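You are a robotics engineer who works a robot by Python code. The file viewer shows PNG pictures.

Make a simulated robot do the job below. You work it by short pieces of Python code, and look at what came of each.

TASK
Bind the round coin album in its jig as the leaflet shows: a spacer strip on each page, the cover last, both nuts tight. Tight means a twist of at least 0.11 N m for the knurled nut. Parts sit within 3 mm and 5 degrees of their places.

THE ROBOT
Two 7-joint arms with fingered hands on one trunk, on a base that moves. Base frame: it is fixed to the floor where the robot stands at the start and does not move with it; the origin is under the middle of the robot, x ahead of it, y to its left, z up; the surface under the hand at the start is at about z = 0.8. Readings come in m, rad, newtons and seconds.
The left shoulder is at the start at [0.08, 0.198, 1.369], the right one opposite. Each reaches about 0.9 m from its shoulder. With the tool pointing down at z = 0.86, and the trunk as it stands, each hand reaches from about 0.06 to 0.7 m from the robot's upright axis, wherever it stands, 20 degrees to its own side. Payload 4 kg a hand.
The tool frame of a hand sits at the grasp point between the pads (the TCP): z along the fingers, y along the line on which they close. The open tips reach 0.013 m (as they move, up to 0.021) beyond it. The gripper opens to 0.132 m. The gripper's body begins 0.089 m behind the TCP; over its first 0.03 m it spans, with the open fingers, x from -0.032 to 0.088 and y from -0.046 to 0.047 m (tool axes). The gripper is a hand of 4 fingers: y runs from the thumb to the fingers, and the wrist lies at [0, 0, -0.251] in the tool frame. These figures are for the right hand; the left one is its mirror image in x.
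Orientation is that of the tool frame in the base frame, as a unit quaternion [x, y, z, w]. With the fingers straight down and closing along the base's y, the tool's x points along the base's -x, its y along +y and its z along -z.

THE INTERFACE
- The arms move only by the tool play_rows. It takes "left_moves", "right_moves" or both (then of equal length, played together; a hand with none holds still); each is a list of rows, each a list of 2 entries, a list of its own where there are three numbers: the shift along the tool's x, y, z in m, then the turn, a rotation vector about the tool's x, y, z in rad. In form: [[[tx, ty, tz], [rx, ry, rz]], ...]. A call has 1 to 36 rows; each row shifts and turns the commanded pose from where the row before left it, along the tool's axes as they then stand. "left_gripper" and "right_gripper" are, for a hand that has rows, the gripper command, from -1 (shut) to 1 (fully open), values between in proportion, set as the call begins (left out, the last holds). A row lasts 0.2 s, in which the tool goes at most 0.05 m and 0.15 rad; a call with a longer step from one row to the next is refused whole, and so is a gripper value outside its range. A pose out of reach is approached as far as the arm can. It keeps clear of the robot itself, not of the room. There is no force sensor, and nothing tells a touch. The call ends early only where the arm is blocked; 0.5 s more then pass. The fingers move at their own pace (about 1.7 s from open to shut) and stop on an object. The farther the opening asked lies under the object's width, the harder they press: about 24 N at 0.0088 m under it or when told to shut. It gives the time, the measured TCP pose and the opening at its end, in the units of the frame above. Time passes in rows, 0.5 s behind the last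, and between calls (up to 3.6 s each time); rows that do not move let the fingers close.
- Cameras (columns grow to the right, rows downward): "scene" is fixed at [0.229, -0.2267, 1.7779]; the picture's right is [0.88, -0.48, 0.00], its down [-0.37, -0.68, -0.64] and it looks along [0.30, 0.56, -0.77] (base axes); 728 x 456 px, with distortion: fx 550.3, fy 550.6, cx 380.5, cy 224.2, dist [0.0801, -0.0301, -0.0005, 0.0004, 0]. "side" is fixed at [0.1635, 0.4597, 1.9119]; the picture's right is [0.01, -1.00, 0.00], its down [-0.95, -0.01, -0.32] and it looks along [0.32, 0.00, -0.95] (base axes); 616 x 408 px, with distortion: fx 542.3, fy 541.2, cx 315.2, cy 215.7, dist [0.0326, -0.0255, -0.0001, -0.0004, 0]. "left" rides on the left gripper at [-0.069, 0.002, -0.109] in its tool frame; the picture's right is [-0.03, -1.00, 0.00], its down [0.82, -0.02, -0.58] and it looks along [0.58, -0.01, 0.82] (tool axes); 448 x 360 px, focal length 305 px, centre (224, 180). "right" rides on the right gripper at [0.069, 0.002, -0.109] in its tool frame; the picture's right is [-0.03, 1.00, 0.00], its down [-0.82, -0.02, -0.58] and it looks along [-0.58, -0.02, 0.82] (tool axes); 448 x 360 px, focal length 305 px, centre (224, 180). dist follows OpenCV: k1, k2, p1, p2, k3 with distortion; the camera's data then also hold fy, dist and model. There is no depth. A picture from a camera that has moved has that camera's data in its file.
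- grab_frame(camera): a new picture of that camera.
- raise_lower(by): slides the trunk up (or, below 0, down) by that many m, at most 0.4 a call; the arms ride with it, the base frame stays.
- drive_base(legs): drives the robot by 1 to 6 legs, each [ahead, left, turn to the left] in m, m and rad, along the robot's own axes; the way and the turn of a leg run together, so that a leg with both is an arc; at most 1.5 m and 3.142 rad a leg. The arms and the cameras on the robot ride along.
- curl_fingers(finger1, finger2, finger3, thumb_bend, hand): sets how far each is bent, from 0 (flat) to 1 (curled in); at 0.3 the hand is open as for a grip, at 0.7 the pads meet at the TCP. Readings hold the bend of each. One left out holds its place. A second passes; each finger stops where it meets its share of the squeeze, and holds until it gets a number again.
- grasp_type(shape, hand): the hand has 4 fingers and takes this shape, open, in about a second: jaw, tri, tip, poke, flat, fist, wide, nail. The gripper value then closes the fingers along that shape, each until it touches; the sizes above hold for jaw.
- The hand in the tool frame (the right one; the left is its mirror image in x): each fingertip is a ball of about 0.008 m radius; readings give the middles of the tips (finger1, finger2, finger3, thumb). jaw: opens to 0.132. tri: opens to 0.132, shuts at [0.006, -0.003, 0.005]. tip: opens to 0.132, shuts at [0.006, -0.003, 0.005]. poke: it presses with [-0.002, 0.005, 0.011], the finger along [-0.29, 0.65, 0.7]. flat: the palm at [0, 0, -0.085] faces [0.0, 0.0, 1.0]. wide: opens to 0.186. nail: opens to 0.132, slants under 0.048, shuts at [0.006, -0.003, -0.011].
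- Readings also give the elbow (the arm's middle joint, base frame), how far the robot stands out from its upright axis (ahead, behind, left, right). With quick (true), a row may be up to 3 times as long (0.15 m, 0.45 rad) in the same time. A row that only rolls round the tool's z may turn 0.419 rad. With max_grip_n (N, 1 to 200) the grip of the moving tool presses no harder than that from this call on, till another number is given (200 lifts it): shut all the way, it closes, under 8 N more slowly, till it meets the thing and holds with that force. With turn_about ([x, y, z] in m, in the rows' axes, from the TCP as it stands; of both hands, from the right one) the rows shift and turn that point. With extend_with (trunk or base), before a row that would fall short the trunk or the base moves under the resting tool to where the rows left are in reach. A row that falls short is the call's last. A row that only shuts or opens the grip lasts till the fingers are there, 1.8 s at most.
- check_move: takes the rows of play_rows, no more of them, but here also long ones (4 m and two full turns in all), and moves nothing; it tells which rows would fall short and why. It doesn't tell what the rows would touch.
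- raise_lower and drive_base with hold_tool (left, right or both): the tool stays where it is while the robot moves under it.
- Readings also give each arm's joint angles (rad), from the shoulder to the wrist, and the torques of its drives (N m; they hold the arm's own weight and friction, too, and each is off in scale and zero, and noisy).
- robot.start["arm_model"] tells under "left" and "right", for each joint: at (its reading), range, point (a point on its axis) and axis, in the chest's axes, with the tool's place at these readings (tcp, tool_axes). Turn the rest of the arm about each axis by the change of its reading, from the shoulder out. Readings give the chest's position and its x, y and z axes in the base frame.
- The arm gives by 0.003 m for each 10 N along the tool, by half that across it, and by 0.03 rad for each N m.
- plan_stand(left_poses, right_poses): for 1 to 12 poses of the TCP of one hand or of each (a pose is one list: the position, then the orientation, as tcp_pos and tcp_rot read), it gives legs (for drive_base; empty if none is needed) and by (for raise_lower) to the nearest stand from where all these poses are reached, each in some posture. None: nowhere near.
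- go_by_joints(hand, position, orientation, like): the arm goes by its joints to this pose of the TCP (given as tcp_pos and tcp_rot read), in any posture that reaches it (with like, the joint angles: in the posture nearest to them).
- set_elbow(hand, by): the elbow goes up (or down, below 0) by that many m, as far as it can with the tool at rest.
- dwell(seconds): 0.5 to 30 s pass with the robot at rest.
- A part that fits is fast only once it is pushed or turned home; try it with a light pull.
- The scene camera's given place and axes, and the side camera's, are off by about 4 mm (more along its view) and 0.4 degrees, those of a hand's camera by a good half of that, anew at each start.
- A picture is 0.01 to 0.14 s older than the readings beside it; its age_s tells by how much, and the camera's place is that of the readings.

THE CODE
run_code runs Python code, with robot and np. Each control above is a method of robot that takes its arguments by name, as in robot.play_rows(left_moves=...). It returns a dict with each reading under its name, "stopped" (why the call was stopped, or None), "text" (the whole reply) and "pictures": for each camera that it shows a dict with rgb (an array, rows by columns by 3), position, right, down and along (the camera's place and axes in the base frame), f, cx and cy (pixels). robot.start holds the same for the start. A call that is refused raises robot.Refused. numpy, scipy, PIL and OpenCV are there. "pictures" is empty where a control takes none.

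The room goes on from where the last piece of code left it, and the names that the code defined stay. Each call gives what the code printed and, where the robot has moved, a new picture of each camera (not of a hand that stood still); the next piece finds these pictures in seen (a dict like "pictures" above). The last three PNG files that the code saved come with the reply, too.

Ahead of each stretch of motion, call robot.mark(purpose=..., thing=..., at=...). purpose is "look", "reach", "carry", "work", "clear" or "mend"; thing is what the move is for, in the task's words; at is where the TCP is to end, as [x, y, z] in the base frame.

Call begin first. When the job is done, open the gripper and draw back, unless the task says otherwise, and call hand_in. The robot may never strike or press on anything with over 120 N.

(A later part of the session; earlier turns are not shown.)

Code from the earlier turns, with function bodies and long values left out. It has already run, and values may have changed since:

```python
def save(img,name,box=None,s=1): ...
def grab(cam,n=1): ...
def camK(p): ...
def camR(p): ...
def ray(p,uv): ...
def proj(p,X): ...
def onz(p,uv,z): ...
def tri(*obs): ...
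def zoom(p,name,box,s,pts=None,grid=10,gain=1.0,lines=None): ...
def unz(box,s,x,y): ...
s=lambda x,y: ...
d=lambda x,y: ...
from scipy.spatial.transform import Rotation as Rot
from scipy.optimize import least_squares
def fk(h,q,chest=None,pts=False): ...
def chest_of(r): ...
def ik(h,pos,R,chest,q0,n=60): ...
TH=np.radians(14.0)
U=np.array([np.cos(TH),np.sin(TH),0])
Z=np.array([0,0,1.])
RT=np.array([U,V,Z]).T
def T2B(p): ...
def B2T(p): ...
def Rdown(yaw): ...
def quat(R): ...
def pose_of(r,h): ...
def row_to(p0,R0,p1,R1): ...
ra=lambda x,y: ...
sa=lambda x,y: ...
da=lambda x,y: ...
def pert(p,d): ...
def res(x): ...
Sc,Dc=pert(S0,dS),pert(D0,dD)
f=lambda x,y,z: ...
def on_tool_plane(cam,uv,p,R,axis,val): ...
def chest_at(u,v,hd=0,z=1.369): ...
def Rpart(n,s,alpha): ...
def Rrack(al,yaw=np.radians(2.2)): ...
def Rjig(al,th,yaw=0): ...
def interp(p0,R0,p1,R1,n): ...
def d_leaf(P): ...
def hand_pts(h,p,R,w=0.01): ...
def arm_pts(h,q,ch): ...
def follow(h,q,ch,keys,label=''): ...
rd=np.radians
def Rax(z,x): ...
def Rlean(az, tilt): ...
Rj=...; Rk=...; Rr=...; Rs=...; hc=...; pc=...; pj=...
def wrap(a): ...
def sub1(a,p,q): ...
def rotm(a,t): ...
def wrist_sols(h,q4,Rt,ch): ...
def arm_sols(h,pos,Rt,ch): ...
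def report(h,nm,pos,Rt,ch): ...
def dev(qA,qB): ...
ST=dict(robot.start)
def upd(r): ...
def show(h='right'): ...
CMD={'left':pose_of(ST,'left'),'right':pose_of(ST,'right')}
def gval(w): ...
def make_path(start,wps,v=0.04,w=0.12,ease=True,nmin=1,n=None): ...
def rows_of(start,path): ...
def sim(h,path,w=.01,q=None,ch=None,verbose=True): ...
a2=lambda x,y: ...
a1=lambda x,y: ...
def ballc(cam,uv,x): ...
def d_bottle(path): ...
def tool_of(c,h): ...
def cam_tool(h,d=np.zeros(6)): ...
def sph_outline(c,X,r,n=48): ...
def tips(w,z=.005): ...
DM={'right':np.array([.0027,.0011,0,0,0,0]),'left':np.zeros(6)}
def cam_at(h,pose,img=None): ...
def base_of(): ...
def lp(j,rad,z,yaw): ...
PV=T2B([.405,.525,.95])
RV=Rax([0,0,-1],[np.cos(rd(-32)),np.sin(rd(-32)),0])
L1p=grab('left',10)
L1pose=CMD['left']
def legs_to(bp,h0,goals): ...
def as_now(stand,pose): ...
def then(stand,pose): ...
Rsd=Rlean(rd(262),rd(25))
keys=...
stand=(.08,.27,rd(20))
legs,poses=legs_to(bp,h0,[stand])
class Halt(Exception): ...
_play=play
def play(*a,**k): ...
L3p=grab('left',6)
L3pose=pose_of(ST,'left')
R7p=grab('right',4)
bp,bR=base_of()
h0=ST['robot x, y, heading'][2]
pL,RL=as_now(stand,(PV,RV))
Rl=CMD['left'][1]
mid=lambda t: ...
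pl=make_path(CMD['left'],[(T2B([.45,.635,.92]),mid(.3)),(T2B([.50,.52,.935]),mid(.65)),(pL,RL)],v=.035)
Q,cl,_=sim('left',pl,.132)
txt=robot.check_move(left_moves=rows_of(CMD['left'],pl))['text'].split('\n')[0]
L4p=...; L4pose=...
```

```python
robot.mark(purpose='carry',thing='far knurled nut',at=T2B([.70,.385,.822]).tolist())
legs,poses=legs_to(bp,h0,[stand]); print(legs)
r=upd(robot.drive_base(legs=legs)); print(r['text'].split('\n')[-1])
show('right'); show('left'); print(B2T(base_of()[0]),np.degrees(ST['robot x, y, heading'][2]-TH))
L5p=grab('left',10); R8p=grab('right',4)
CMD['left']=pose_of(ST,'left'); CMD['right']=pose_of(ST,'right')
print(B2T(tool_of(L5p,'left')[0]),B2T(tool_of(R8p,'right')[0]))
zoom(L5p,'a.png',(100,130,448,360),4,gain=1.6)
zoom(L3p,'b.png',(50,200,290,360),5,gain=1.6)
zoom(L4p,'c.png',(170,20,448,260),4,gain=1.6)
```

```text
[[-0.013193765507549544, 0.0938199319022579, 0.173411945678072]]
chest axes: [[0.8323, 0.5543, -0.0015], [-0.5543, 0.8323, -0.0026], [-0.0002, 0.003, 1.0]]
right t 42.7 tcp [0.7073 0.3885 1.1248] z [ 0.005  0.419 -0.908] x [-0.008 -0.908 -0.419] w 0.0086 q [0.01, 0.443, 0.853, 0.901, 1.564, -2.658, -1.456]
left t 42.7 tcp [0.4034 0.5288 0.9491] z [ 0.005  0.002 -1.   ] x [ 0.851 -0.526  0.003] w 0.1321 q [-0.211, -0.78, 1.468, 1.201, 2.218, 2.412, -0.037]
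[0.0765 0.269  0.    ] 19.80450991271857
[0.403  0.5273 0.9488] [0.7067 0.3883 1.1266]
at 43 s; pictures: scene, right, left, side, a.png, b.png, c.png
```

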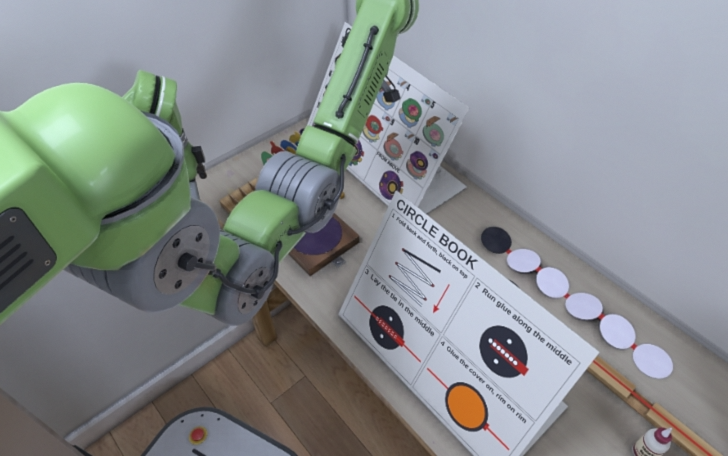

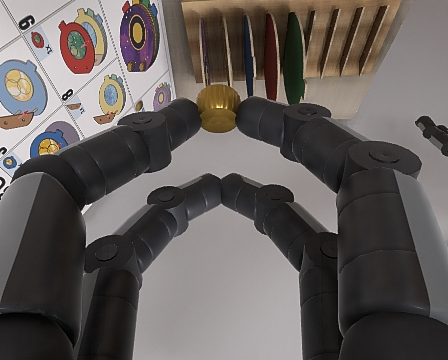

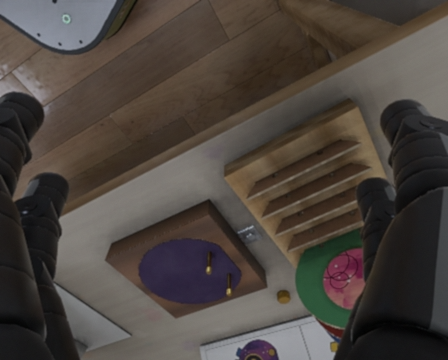

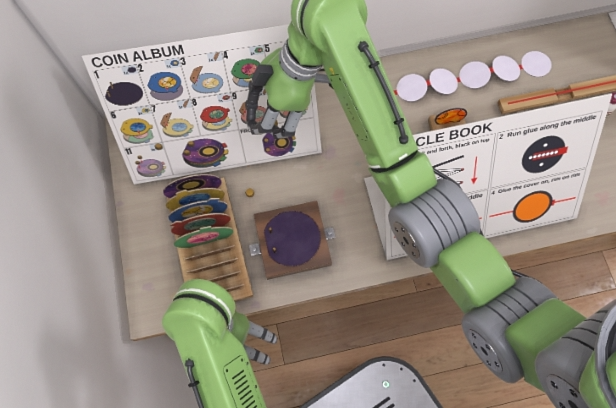

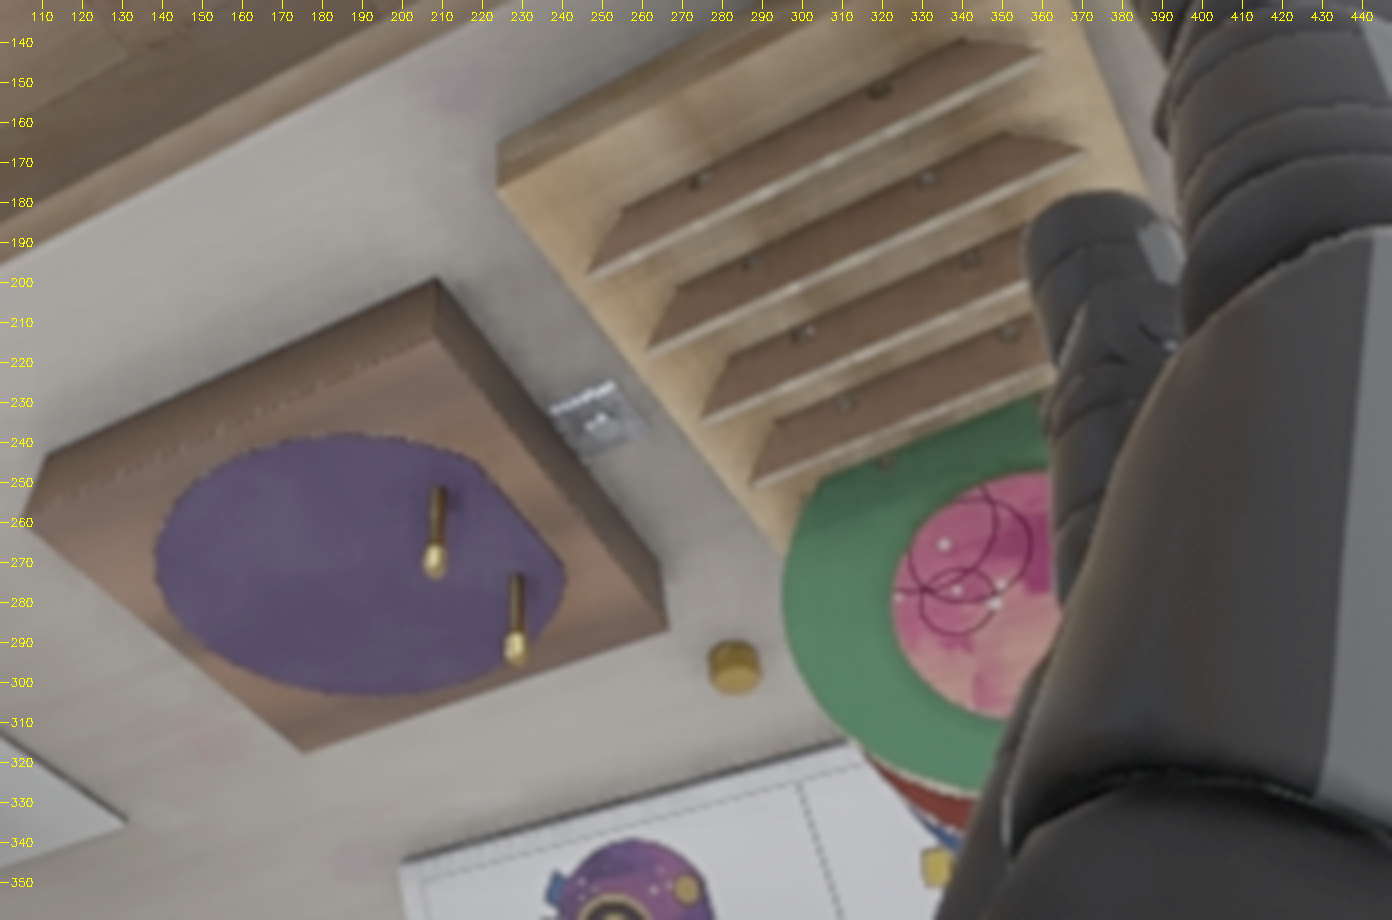

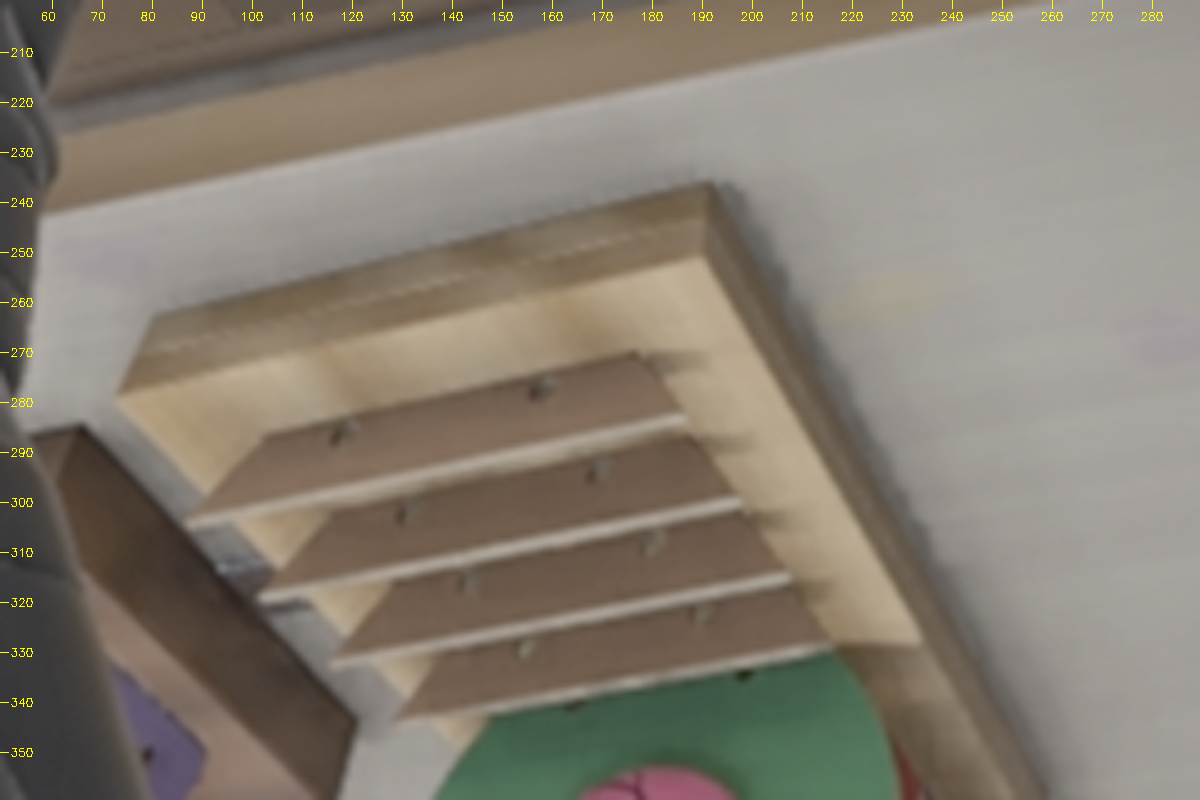

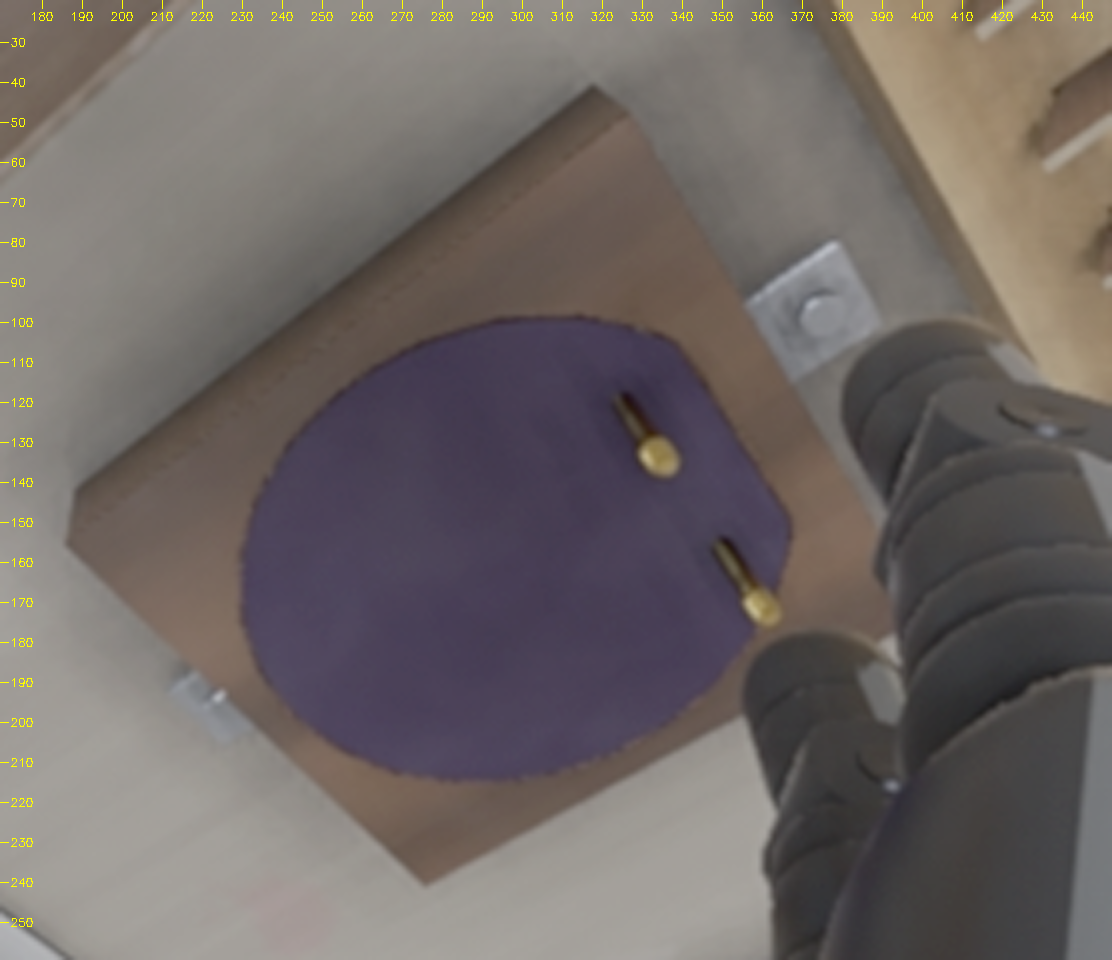

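```python
Rsd=Rlean(rd(246),rd(25))
psd=T2B([.712,.385,.8098])-Rsd@np.array([.018,0,.005])
pa=make_path(CMD['right'],[(psd+[0,0,.14]+T2B([-.005,.004,0]),Rsd),(psd+[0,0,.012],Rsd)],v=.04)
_,cl,_=sim('right',pa+[(psd,Rsd)],.02); txt=robot.check_move(right_moves=rows_of(CMD['right'],pa))['text'].split('\n')[0]; print(txt)
if cl>.03 and 'every' in txt:
    r=play(right=pa); R9p=grab('right',4); R9pose=CMD['right']; L6p=grab('left',4)
    zoom(R9p,'a.png',(0,0,448,360),2.5,gain=1.3,grid=20); zoom(L6p,'b.png',(150,220,330,360),6,gain=1.6)
```

```text
right rows 10 ik err 0.0000 leaflet clr 0.036 q end [-0.05  0.42  0.14  1.    0.74 -1.48 -1.96] qmin [-0.06  0.32  0.14  0.96  0.74 -2.58 -1.96] qmax [-0.    0.44  0.77  1.2   1.48 -1.48 -1.48]
every row is in reach
right n 9 err mm [ 0.4 -0.4 -0. ] mrad [ 8. -3.  0.] w 0.0086 q [-0.051, 0.363, 0.229, 1.005, 0.757, -1.518, -1.932] t 45.6
at 46 s; pictures: scene, right, side, a.png, b.png
```

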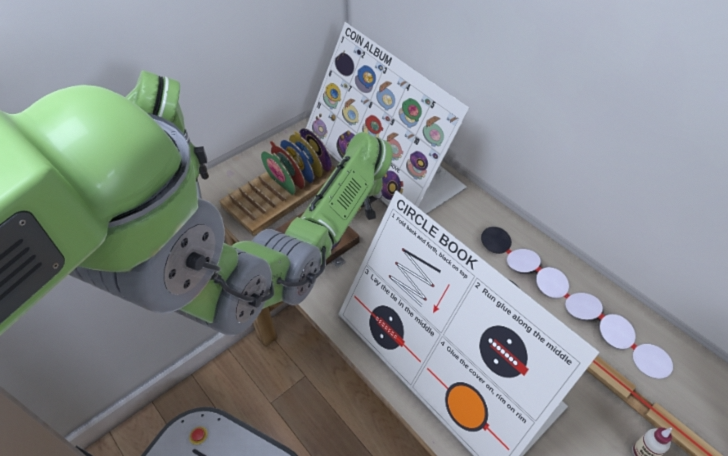

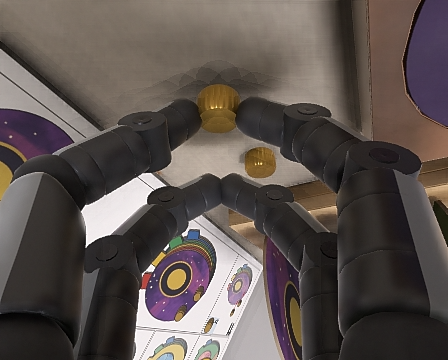

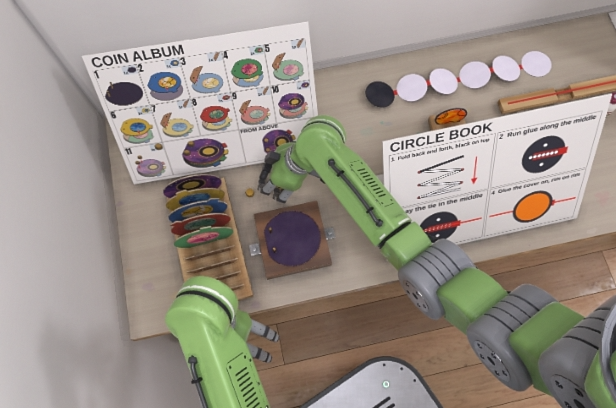

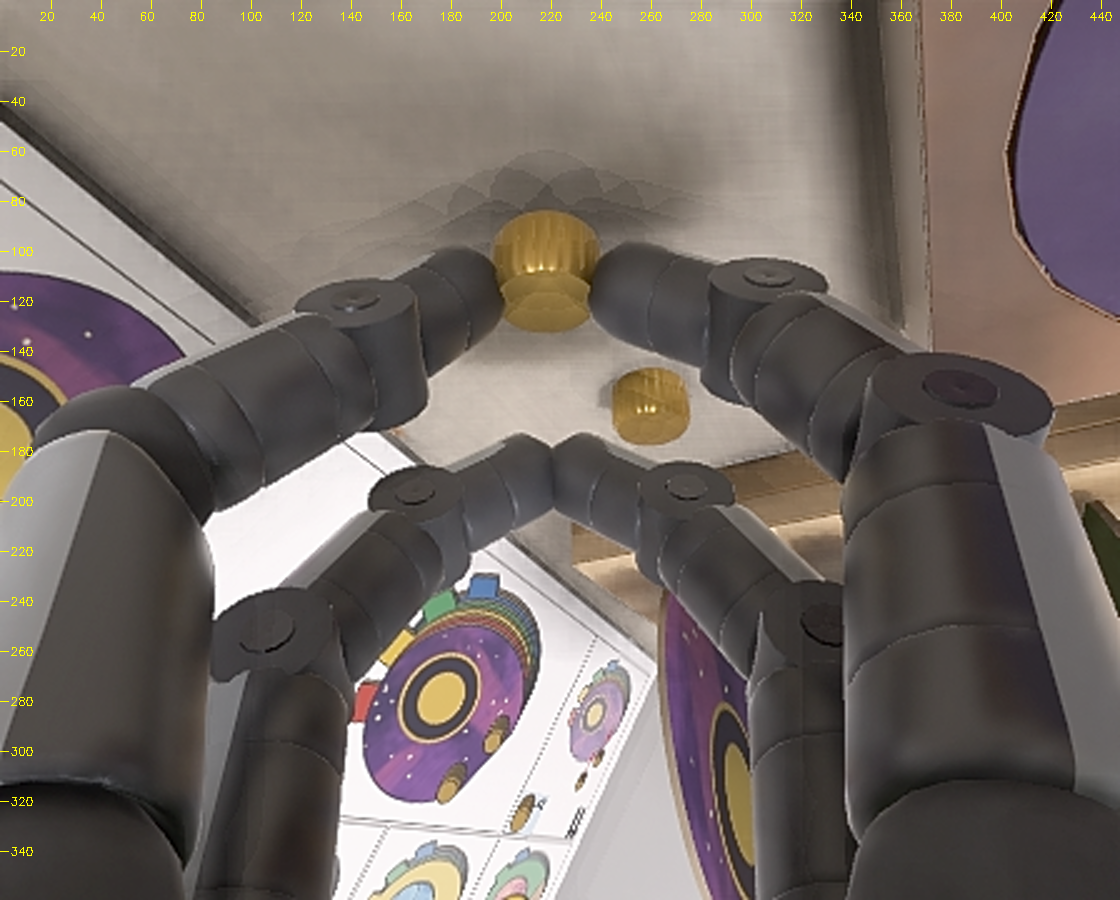

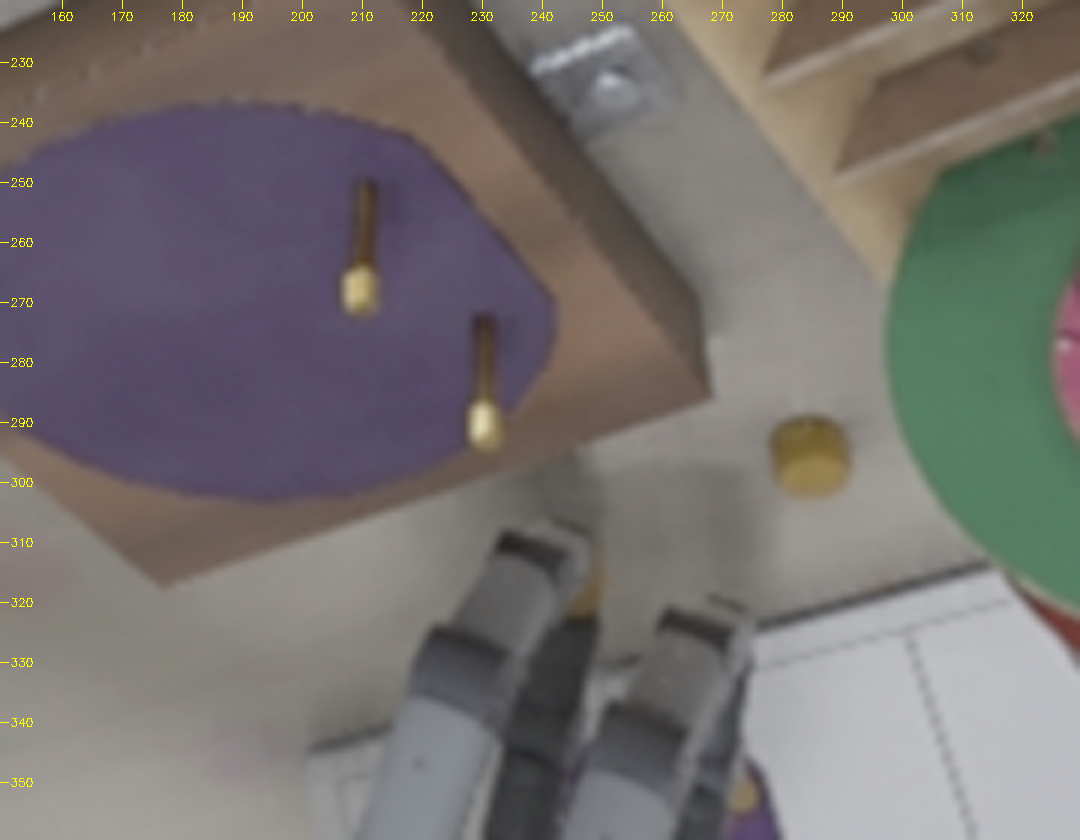

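```python
r=play(right=make_path(CMD['right'],[(psd,Rsd)],v=.004))
robot.mark(purpose='clear',thing='far knurled nut',at=(psd+[0,0,.03]).tolist())
r=play(right=[CMD['right']]*3,rg=gval(.032)); R10p=grab('right',2); print(r['right_fingertips'])
AL=rd(40); Rr=Rrack(AL)
pre=T2B([.666,.551,.877])-.108*Rr[:,2]
robot.mark(purpose='reach',thing='blue page',at=(pre+.052*Rr[:,2]).tolist())
pa=make_path(CMD['right'],[(psd+[0,0,.035],Rsd),(T2B([.69,.44,.92]),Rlean(rd(260),rd(33))),(pre,Rr)],v=.03)
_,cl,_=sim('right',pa,.03)
r=play(right=pa)
r=upd(robot.grasp_type(shape='jaw',hand='right'))
R11p=grab('right',6); R11pose=CMD['right']; L7p=grab('left',6)
zoom(R10p,'a.png',(100,50,340,230),3,gain=1.3); zoom(R11p,'b.png',(60,0,420,260),3.5,gain=1.3)
```

```text
right n 5 err mm [ 1.1 -0.1  0.3] mrad [ 8. -4.  5.] w 0.0086 q [-0.049, 0.38, 0.204, 0.976, 0.745, -1.475, -1.962] t 46.8
right n 3 err mm [-0.6 -0.1  1.8] mrad [ 7. -2.  1.] w 0.0337 q [-0.051, 0.382, 0.204, 0.974, 0.747, -1.478, -1.958] t 48.7
[[0.0184, 0.0279, 0.0046], [-0.0177, 0.0237, 0.0052], [-0.0181, -0.0238, 0.0045], [0.018, -0.0238, 0.0052]]
right rows 7 ik err 0.0000 leaflet clr 0.039 q end [-0.09  0.35  0.37  1.1   1.22 -1.85 -2.09] qmin [-0.09  0.31  0.23  0.99  0.75 -1.85 -2.09] qmax [-0.05  0.38  0.38  1.13  1.22 -1.52 -1.89]
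right n 7 err mm [ 1.  -1.5  1. ] mrad [ 2. -4. -3.] w 0.0333 q [-0.087, 0.328, 0.401, 1.114, 1.229, -1.859, -2.082] t 51.0
at 52 s; pictures: scene, right, side, a.png, b.png
```

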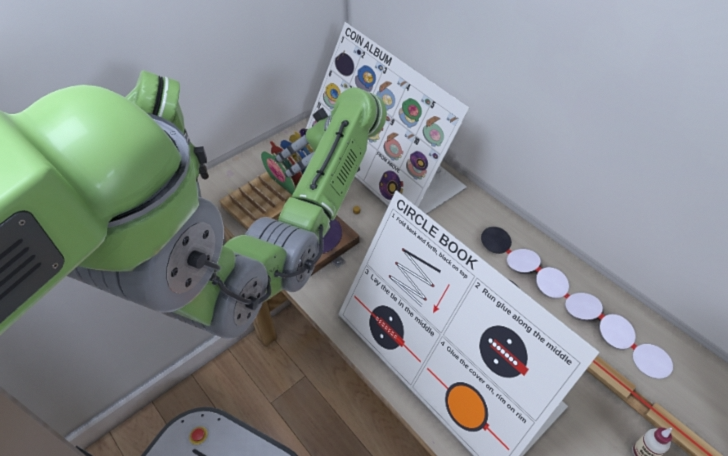

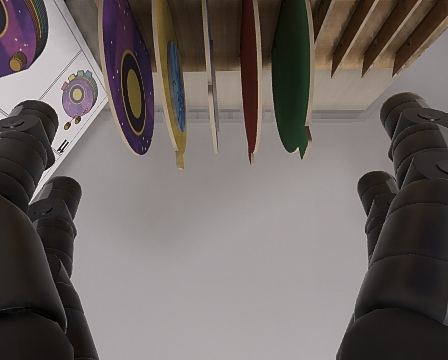

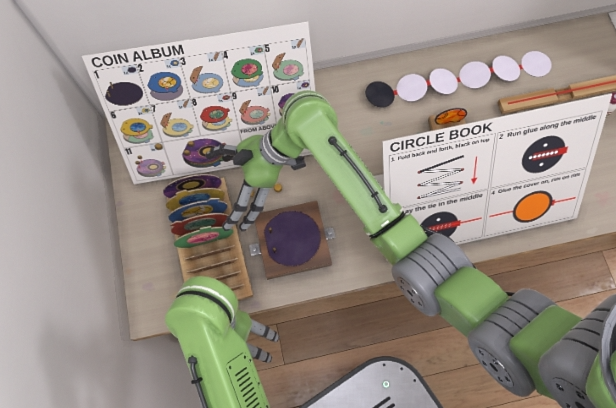

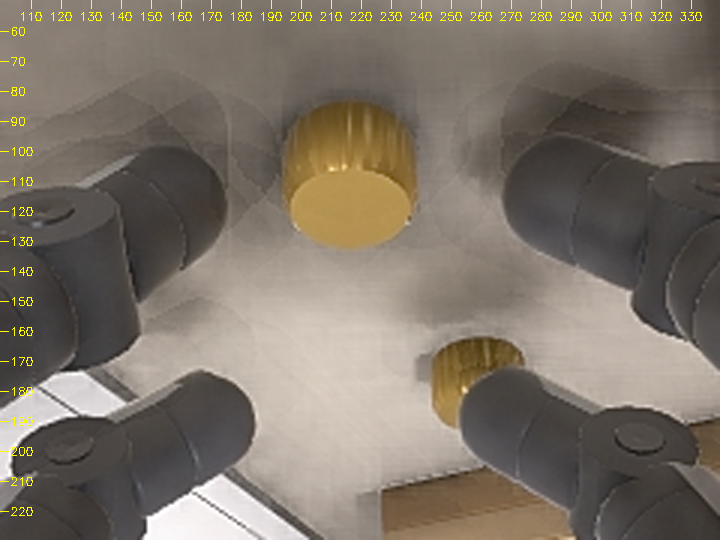

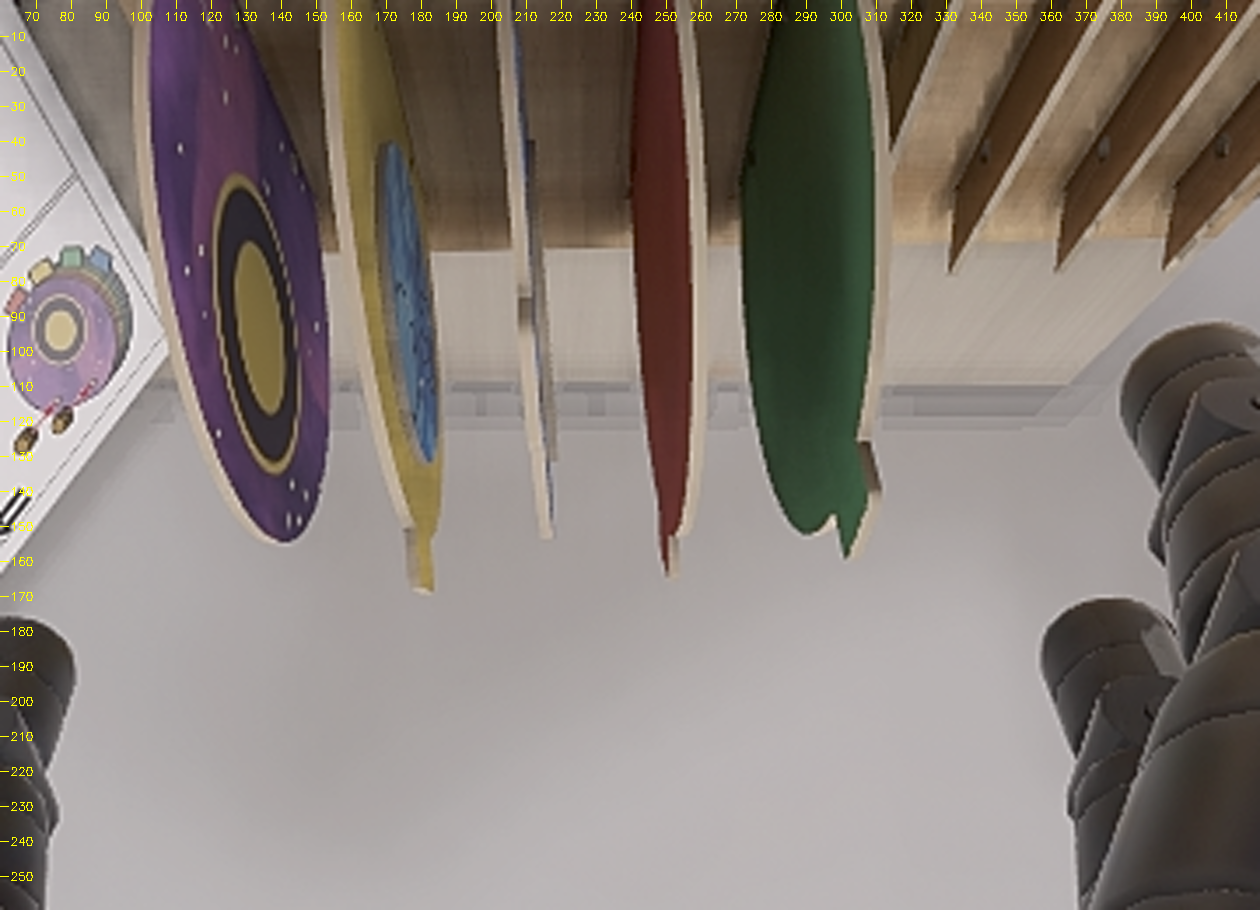

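```python
zoom(R7p,'a.png',(250,0,448,150),7,gain=1.3)
zoom(R8p,'b.png',(170,0,420,130),5.5,gain=1.3)
zoom(R11p,'c.png',(190,0,448,175),5,gain=1.4)
```

```text
at 52 s; pictures: a.png, b.png, c.png
```

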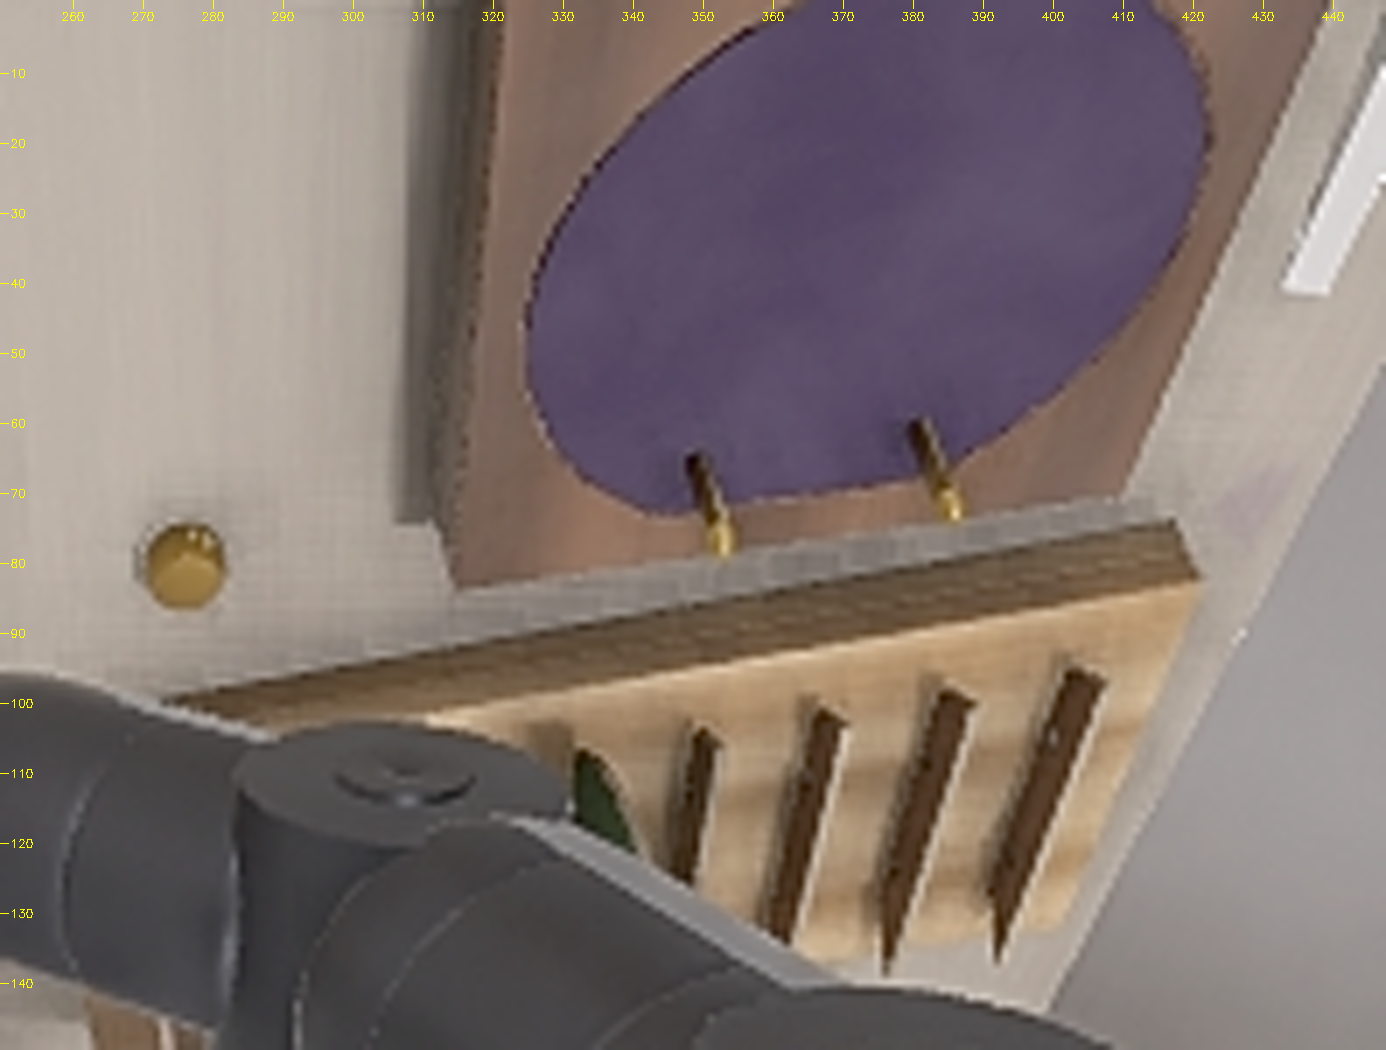

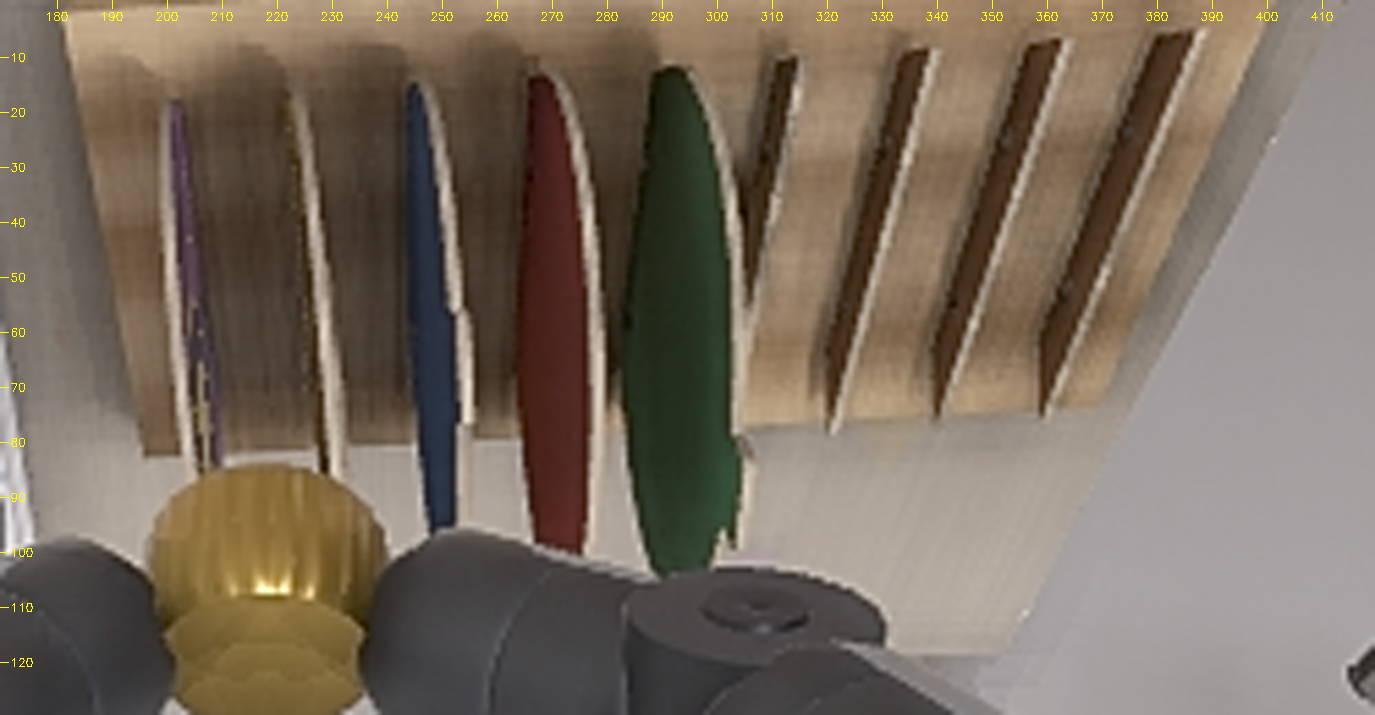

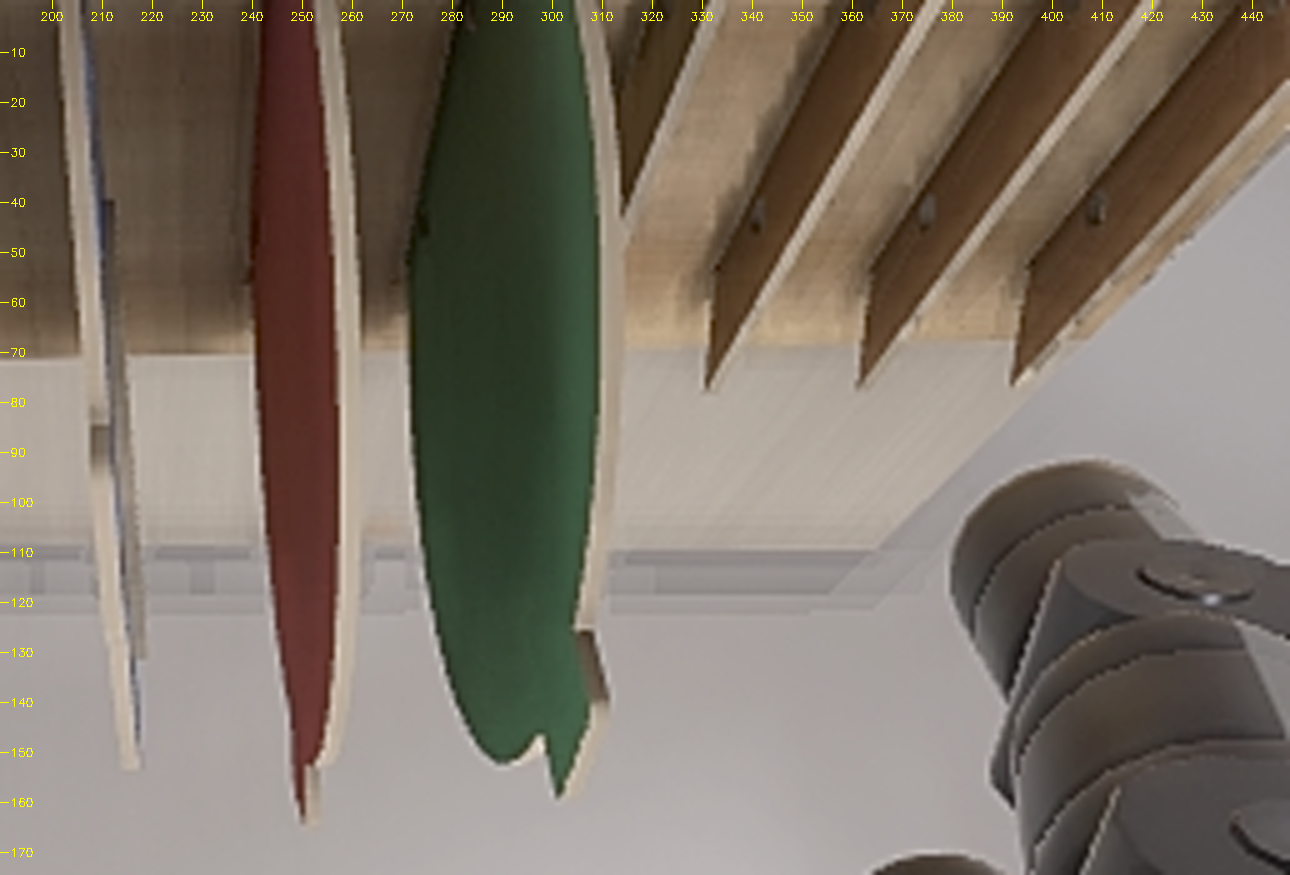

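```python
def mk(name,box,s): return lambda x,y:(name,unz(box,s,x,y))
l1c=mk('L1',(50,110),4);l1a=mk('L1',(170,180),9);l1b=mk('L1',(220,0),5);l5=mk('L5',(100,130),4);l3=mk('L3',(50,200),5);l4=mk('L4',(170,20),4)
r7=mk('R7',(250,0),7);r8=mk('R8',(170,0),5.5);r11=mk('R11',(190,0),5);dd_=mk('D',(155,165),7);ss_=mk('S',(210,115),7)
O={'j_nl':[l1c(633,150),l5(437,337),l4(631,115),r7(1122,493),dd_(784,795),ss_(434,821)],
'j_nl_b':[l1c(635,90),l5(437,277),l4(594,85)],
'j_fl':[l1c(942,602),l5(668,628),r7(452,591),dd_(692,345),ss_(779,602)],
'j_fr':[l1c(467,773),l5(305,752),l4(427,886),dd_(1135,250),ss_(1046,850)],
'j_nr':[l1c(73,440),l5(22,518),l4(66,543),dd_(1240,697),ss_(703,1099)],
'nut1':[l1c(1016,680),l5(735,678),r7(187,572),dd_(662,190),ss_(915,555)],
'pn_b':[l1a(352,252),l5(439,492),l4(624,402),r7(919,429)],'pf_b':[l1a(590,550),l5(516,580),l4(722,546),r7(697,463)],
'pn_t':[l1a(340,480),l5(434,571),l4(663,464),r7(955,514)],'pf_t':[l1a(596,780),l5(516,657),l4(767,613),r7(724,552)],
'r_nr':[l1b(47,430),l5(497,190),l3(117,399),r7(1203,581),dd_(686,908),ss_(300,814)],'r_nr_b':[l1b(47,384),l5(497,146),l3(156,313),r7(1173,518)],
'r_nl':[l3(708,258),r8(1104,402),dd_(249,1030),ss_(66,603)],
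'screw':[l1b(224,950),l5(597,422),l4(820,314)],
's1r':[l1b(216,580),l5(586,276),l3(186,524),r8(1198,31),r7(1107,682)],'s1l':[l5(1045,52),l3(687,418),r8(1046,418),r11(1016,387),r7(998,962)],
's2r':[l1b(320,745),l5(647,354),l3(258,598),r8(1067,39),r7(978,702)],'s2l':[l5(1087,151),l3(745,501),r8(940,421),r11(863,390),r7(888,974)],
's3r':[l1b(408,890),l5(700,423),l3(331,664),r8(934,48),r7(849,721)],'s3l':[l3(795,577),r8(834,436),r11(710,392)],
's4r':[l1b(485,1018),l5(750,488),l3(394,718),r8(801,57),r7(722,742)],
'h1r':[l1b(425,399),l5(701,181),l3(344,431)],'h1l':[l1b(774,189),l5(879,91),l3(541,388),r11(1097,209)],
'h2r':[l1b(510,577),l5(751,262),l3(406,513)],'h2l':[l1b(843,397),l5(926,180),l3(596,470),r11(927,212)],
'h3r':[l1b(586,733),l5(803,333),l3(467,580)],'h3l':[l5(971,258),l3(653,541),r11(757,215)],
'h4r':[l1b(654,872),l5(846,403),l3(526,647)],'h4l':[l5(1008,331),l3(699,613)]}
VIEW={'L1':('left',L1p,L1pose),'L3':('left',L3p,L3pose),'L4':('left',L4p,L4pose),'L5':('left',L5p,CMD['left']),'R7':('right',R7p,None),'R8':('right',R8p,None),'R11':('right',R11p,R11pose)}
def avgpose(h,img,pose):
    p,R=tool_of(img,h); p=np.array(img['position'])-R@cam_tool(h)['position']
    if pose is None: return p,R
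    return (p+pose[0])/2,R@Rot.from_rotvec(.5*Rot.from_matrix(R.T@pose[1]).as_rotvec()).as_matrix()
VP={k:(h,avgpose(h,i,po)) for k,(h,i,po) in VIEW.items()}; vn=list(VP); names=list(O)
def cams(x):
    DMx={'left':x[0:6],'right':x[6:12]}; C={'S':pert(Sc,x[12:18]),'D':pert(Dc,x[18:24])}
    for i,k in enumerate(vn):
        h,(p,R)=VP[k]; d=x[24+6*i:30+6*i]; p=p+d[:3];R=Rot.from_rotvec(d[3:]).as_matrix()@R
        c=dict(cam_tool(h,DMx[h])); c['position']=p+R@c['position']
        for kk in('right','down','along'): c[kk]=R@c[kk]
        C[k]=c
    return C
n0=24+6*len(vn); x0=np.zeros(n0); x0[6:12]=DM['right']; C=cams(x0)
X0=np.array([tri(*[(C[c],uv) for c,uv in O[k]])[0] for k in names])
sig=np.r_[[.0025]*3,[.004]*3,.0007,.001,.002,[.004]*3,[.003]*3,[.004]*3,[.003]*3,[.004]*3,np.tile([.0011]*3+[.0025]*3,len(vn))]
byc={}
for j,k in enumerate(names):
    for c,uv in O[k]: byc.setdefault(c,[]).append((j,uv))
def res(x):
    C=cams(x); X=x[n0:].reshape(-1,3); e=[(x[:n0]-x0)/sig]
    for c,L in byc.items(): e.append(((proj(C[c],X[[j for j,_ in L]])-np.array([uv for _,uv in L]))/.45).ravel())
    return np.concatenate(e)
sol=least_squares(res,np.r_[x0,X0.ravel()],loss='soft_l1',x_scale=.002)
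print(sol.x[:n0].reshape(-1,6),np.sqrt(np.mean(sol.fun**2)),np.abs(sol.fun).max())
CB=cams(sol.x); G={k:X for k,X in zip(names,sol.x[n0:].reshape(-1,3))}
for k in names: print(k,B2T(G[k]))
```

```text
[[ 0.0031 -0.001   0.0035  0.0037 -0.0015 -0.0007]
 [ 0.0029  0.0011 -0.0038 -0.0012 -0.0009 -0.0009]
 [-0.0001 -0.0003 -0.0004 -0.0022  0.0007  0.0002]
 [-0.001   0.0001 -0.0016  0.0012  0.001   0.0017]
 [ 0.0003 -0.0007 -0.0012  0.0012 -0.0003 -0.001 ]
 [ 0.     -0.0004 -0.0002 -0.0021 -0.0001  0.0015]
 [ 0.0001  0.0014 -0.      0.001   0.0008  0.0001]
 [ 0.0001  0.0005  0.0007  0.0007 -0.0008 -0.0004]
 [-0.0007 -0.0001 -0.0004 -0.0003 -0.0004  0.004 ]
 [ 0.0001  0.0002  0.0005  0.001   0.0005 -0.0014]
 [ 0.0002 -0.0006  0.0002 -0.0005  0.0002 -0.0006]] 0.7908281373839504 4.5232985328945885
j_nl [0.5163 0.4507 0.8248]
j_nl_b [0.5159 0.4505 0.8012]
j_fl [0.6558 0.4488 0.824 ]
j_fr [0.6549 0.3112 0.8232]
j_nr [0.5156 0.3118 0.8226]
nut1 [0.7142 0.4477 0.8076]
pn_b [0.5632 0.4223 0.8265]
pf_b [0.6074 0.4218 0.8262]
pn_t [0.5635 0.4218 0.8533]
pf_t [0.6072 0.4216 0.853 ]
r_nr [0.4874 0.4852 0.8213]
r_nr_b [0.4877 0.4853 0.8003]
r_nl [0.4822 0.6133 0.8207]
screw [0.5857 0.4638 0.8036]
s1r [0.5089 0.4963 0.838 ]
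s1l [0.5042 0.6031 0.838 ]
s2r [0.5367 0.4976 0.838 ]
s2l [0.5325 0.6044 0.8376]
s3r [0.565  0.4988 0.8374]
s3l [0.5604 0.6065 0.8374]
s4r [0.5935 0.4999 0.8367]
h1r [0.5067 0.5278 0.8246]
h1l [0.5049 0.5715 0.8244]
h2r [0.5338 0.5286 0.8257]
h2l [0.5332 0.5727 0.8241]
h3r [0.5622 0.5299 0.8247]
h3l [0.5619 0.5744 0.8232]
h4r [0.5909 0.531  0.8245]
h4l [0.5868 0.5753 0.8257]
at 52 s; pictures: none, as the robot has not moved
```

```python
pts=[l4(240,590),l4(262,500),l4(330,408),l4(420,345),l4(520,318),l4(600,318),l4(262,672),l4(330,738),l4(400,768),l4(490,781),l4(600,762),l4(700,706),l4(780,590)]
Pz=np.array([B2T(onz(CB['L4'],uv,.8255)) for _,uv in pts])
f=least_squares(lambda x:np.linalg.norm(Pz[:,:2]-x[:2],axis=1)-x[2],[.585,.38,.06]); print(f.x,f.fun*1000)
print('spine',B2T(onz(CB['L4'],l4(672,338)[1],.8255)),B2T(onz(CB['L4'],l4(793,522)[1],.8255)))
RP=.06;HB=.0405;SP=.052
def page_outline(tab=None,n=90):
    a0=np.arccos(SP/RP); t=np.linspace(a0,2*np.pi-a0,n)
    P=np.c_[RP*np.sin(t),RP*np.cos(t)]   # (a, s) about the centre
    return np.r_[P,P[:1]]
def part_frame(c,lean,yaw):
    Rr_=rotm(Z,yaw)@rotm(np.array([0,1.,0]),-lean)
    n=Rr_@[-1,0,0];s=Rr_@[0,0,-1]; return T2B(c),RT@np.array([np.cross(n,s),n,s]).T  # columns a, n, s ; a x n = -s ...
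def pts3(F,P,off=0):
    c,M=F; return c+np.outer(P[:,0],M[:,0])+np.outer(P[:,1],M[:,2])+off*M[:,1]
def dist_poly(L,q):
    a=L[:-1];b=L[1:];d=b-a;t=np.clip(((q-a)*d).sum(1)/np.maximum((d*d).sum(1),1e-12),0,1)
    return np.linalg.norm(a+d*t[:,None]-q,axis=1).min()
def fit_page(obs,c0,C):
    def r_(x):
        F=part_frame(x[:3],x[3],x[4]); e=[]
        for (c,uv),off,part in obs:
            P=page_outline(); P=P[P[:,1]<.03] if part=='top' else P
            if part=='near': P=P[:-1][(P[:-1,0]*.77-P[:-1,1]*.64)>-.02]
            e.append(dist_poly(proj(C[c],pts3(F,P,off)),np.array(uv))/.4)
        return np.r_[e,(x[:3]-c0)/[.004,.002,.0015],x[3]/.05,(x[4]-rd(2.5))/.015]
    s=least_squares(r_,np.r_[c0,0,rd(2.5)],x_scale=.002); print(s.x[:3],np.degrees(s.x[3:]),np.round(s.fun,1)); return s.x
obs=[(r11(68,0),0,'near'),(r11(84,200),0,'near'),(r11(95,380),0,'near'),(r11(113,620),0,'near'),(r11(131,766),0,'near'),
(r8(430,95),0,'near'),(r8(447,170),0,'near'),(r8(457,270),0,'near'),(r8(462,480),0,'near'),(r8(407,130),-.001,'all'),(r8(409,250),-.001,'all'),(r8(413,400),-.001,'all'),(r8(427,510),-.001,'all')]
xb=fit_page(obs,np.array([.6745,.557,.865]),CB)
def page_lines(c,F): return [proj(c,pts3(F,page_outline(),o)) for o in(-.001,.001)]
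Fb=part_frame(xb[:3],xb[3],xb[4])
Ls=[l for k in(-2,-1,0,1,2) for l in page_lines(CB['R11'],part_frame(xb[:3]+k*.028*np.array([1,.044,0]),xb[3],xb[4]))]
zoom(R11p,'a.png',(80,0,330,180),5,lines=Ls,gain=1.3)
Ls=[l for k in(-2,-1,0,1,2) for l in page_lines(CB['R8'],part_frame(xb[:3]+k*.028*np.array([1,.044,0]),xb[3],xb[4]))]
zoom(R8p,'b.png',(180,0,330,120),7,lines=Ls,gain=1.3)
```

```text
[0.5857 0.3826 0.0604] [ 0.8951 -0.188  -0.6167  0.0851 -0.0762 -0.024   1.0181 -0.4338 -1.1448 -0.4968  0.4766  0.8886 -0.3832]
spine [0.558  0.4362 0.8255] [0.6123 0.4362 0.8255]
[0.6734 0.5536 0.8658] [3.1355 1.6666] [ 0.6  0.7  0.5  1.2  0.2  0.2  1.7  1.8  0.3  0.7  0.1  0.6  1.1 -0.3 -1.7  0.6  1.1 -1. ]
at 52 s; pictures: a.png, b.png
```

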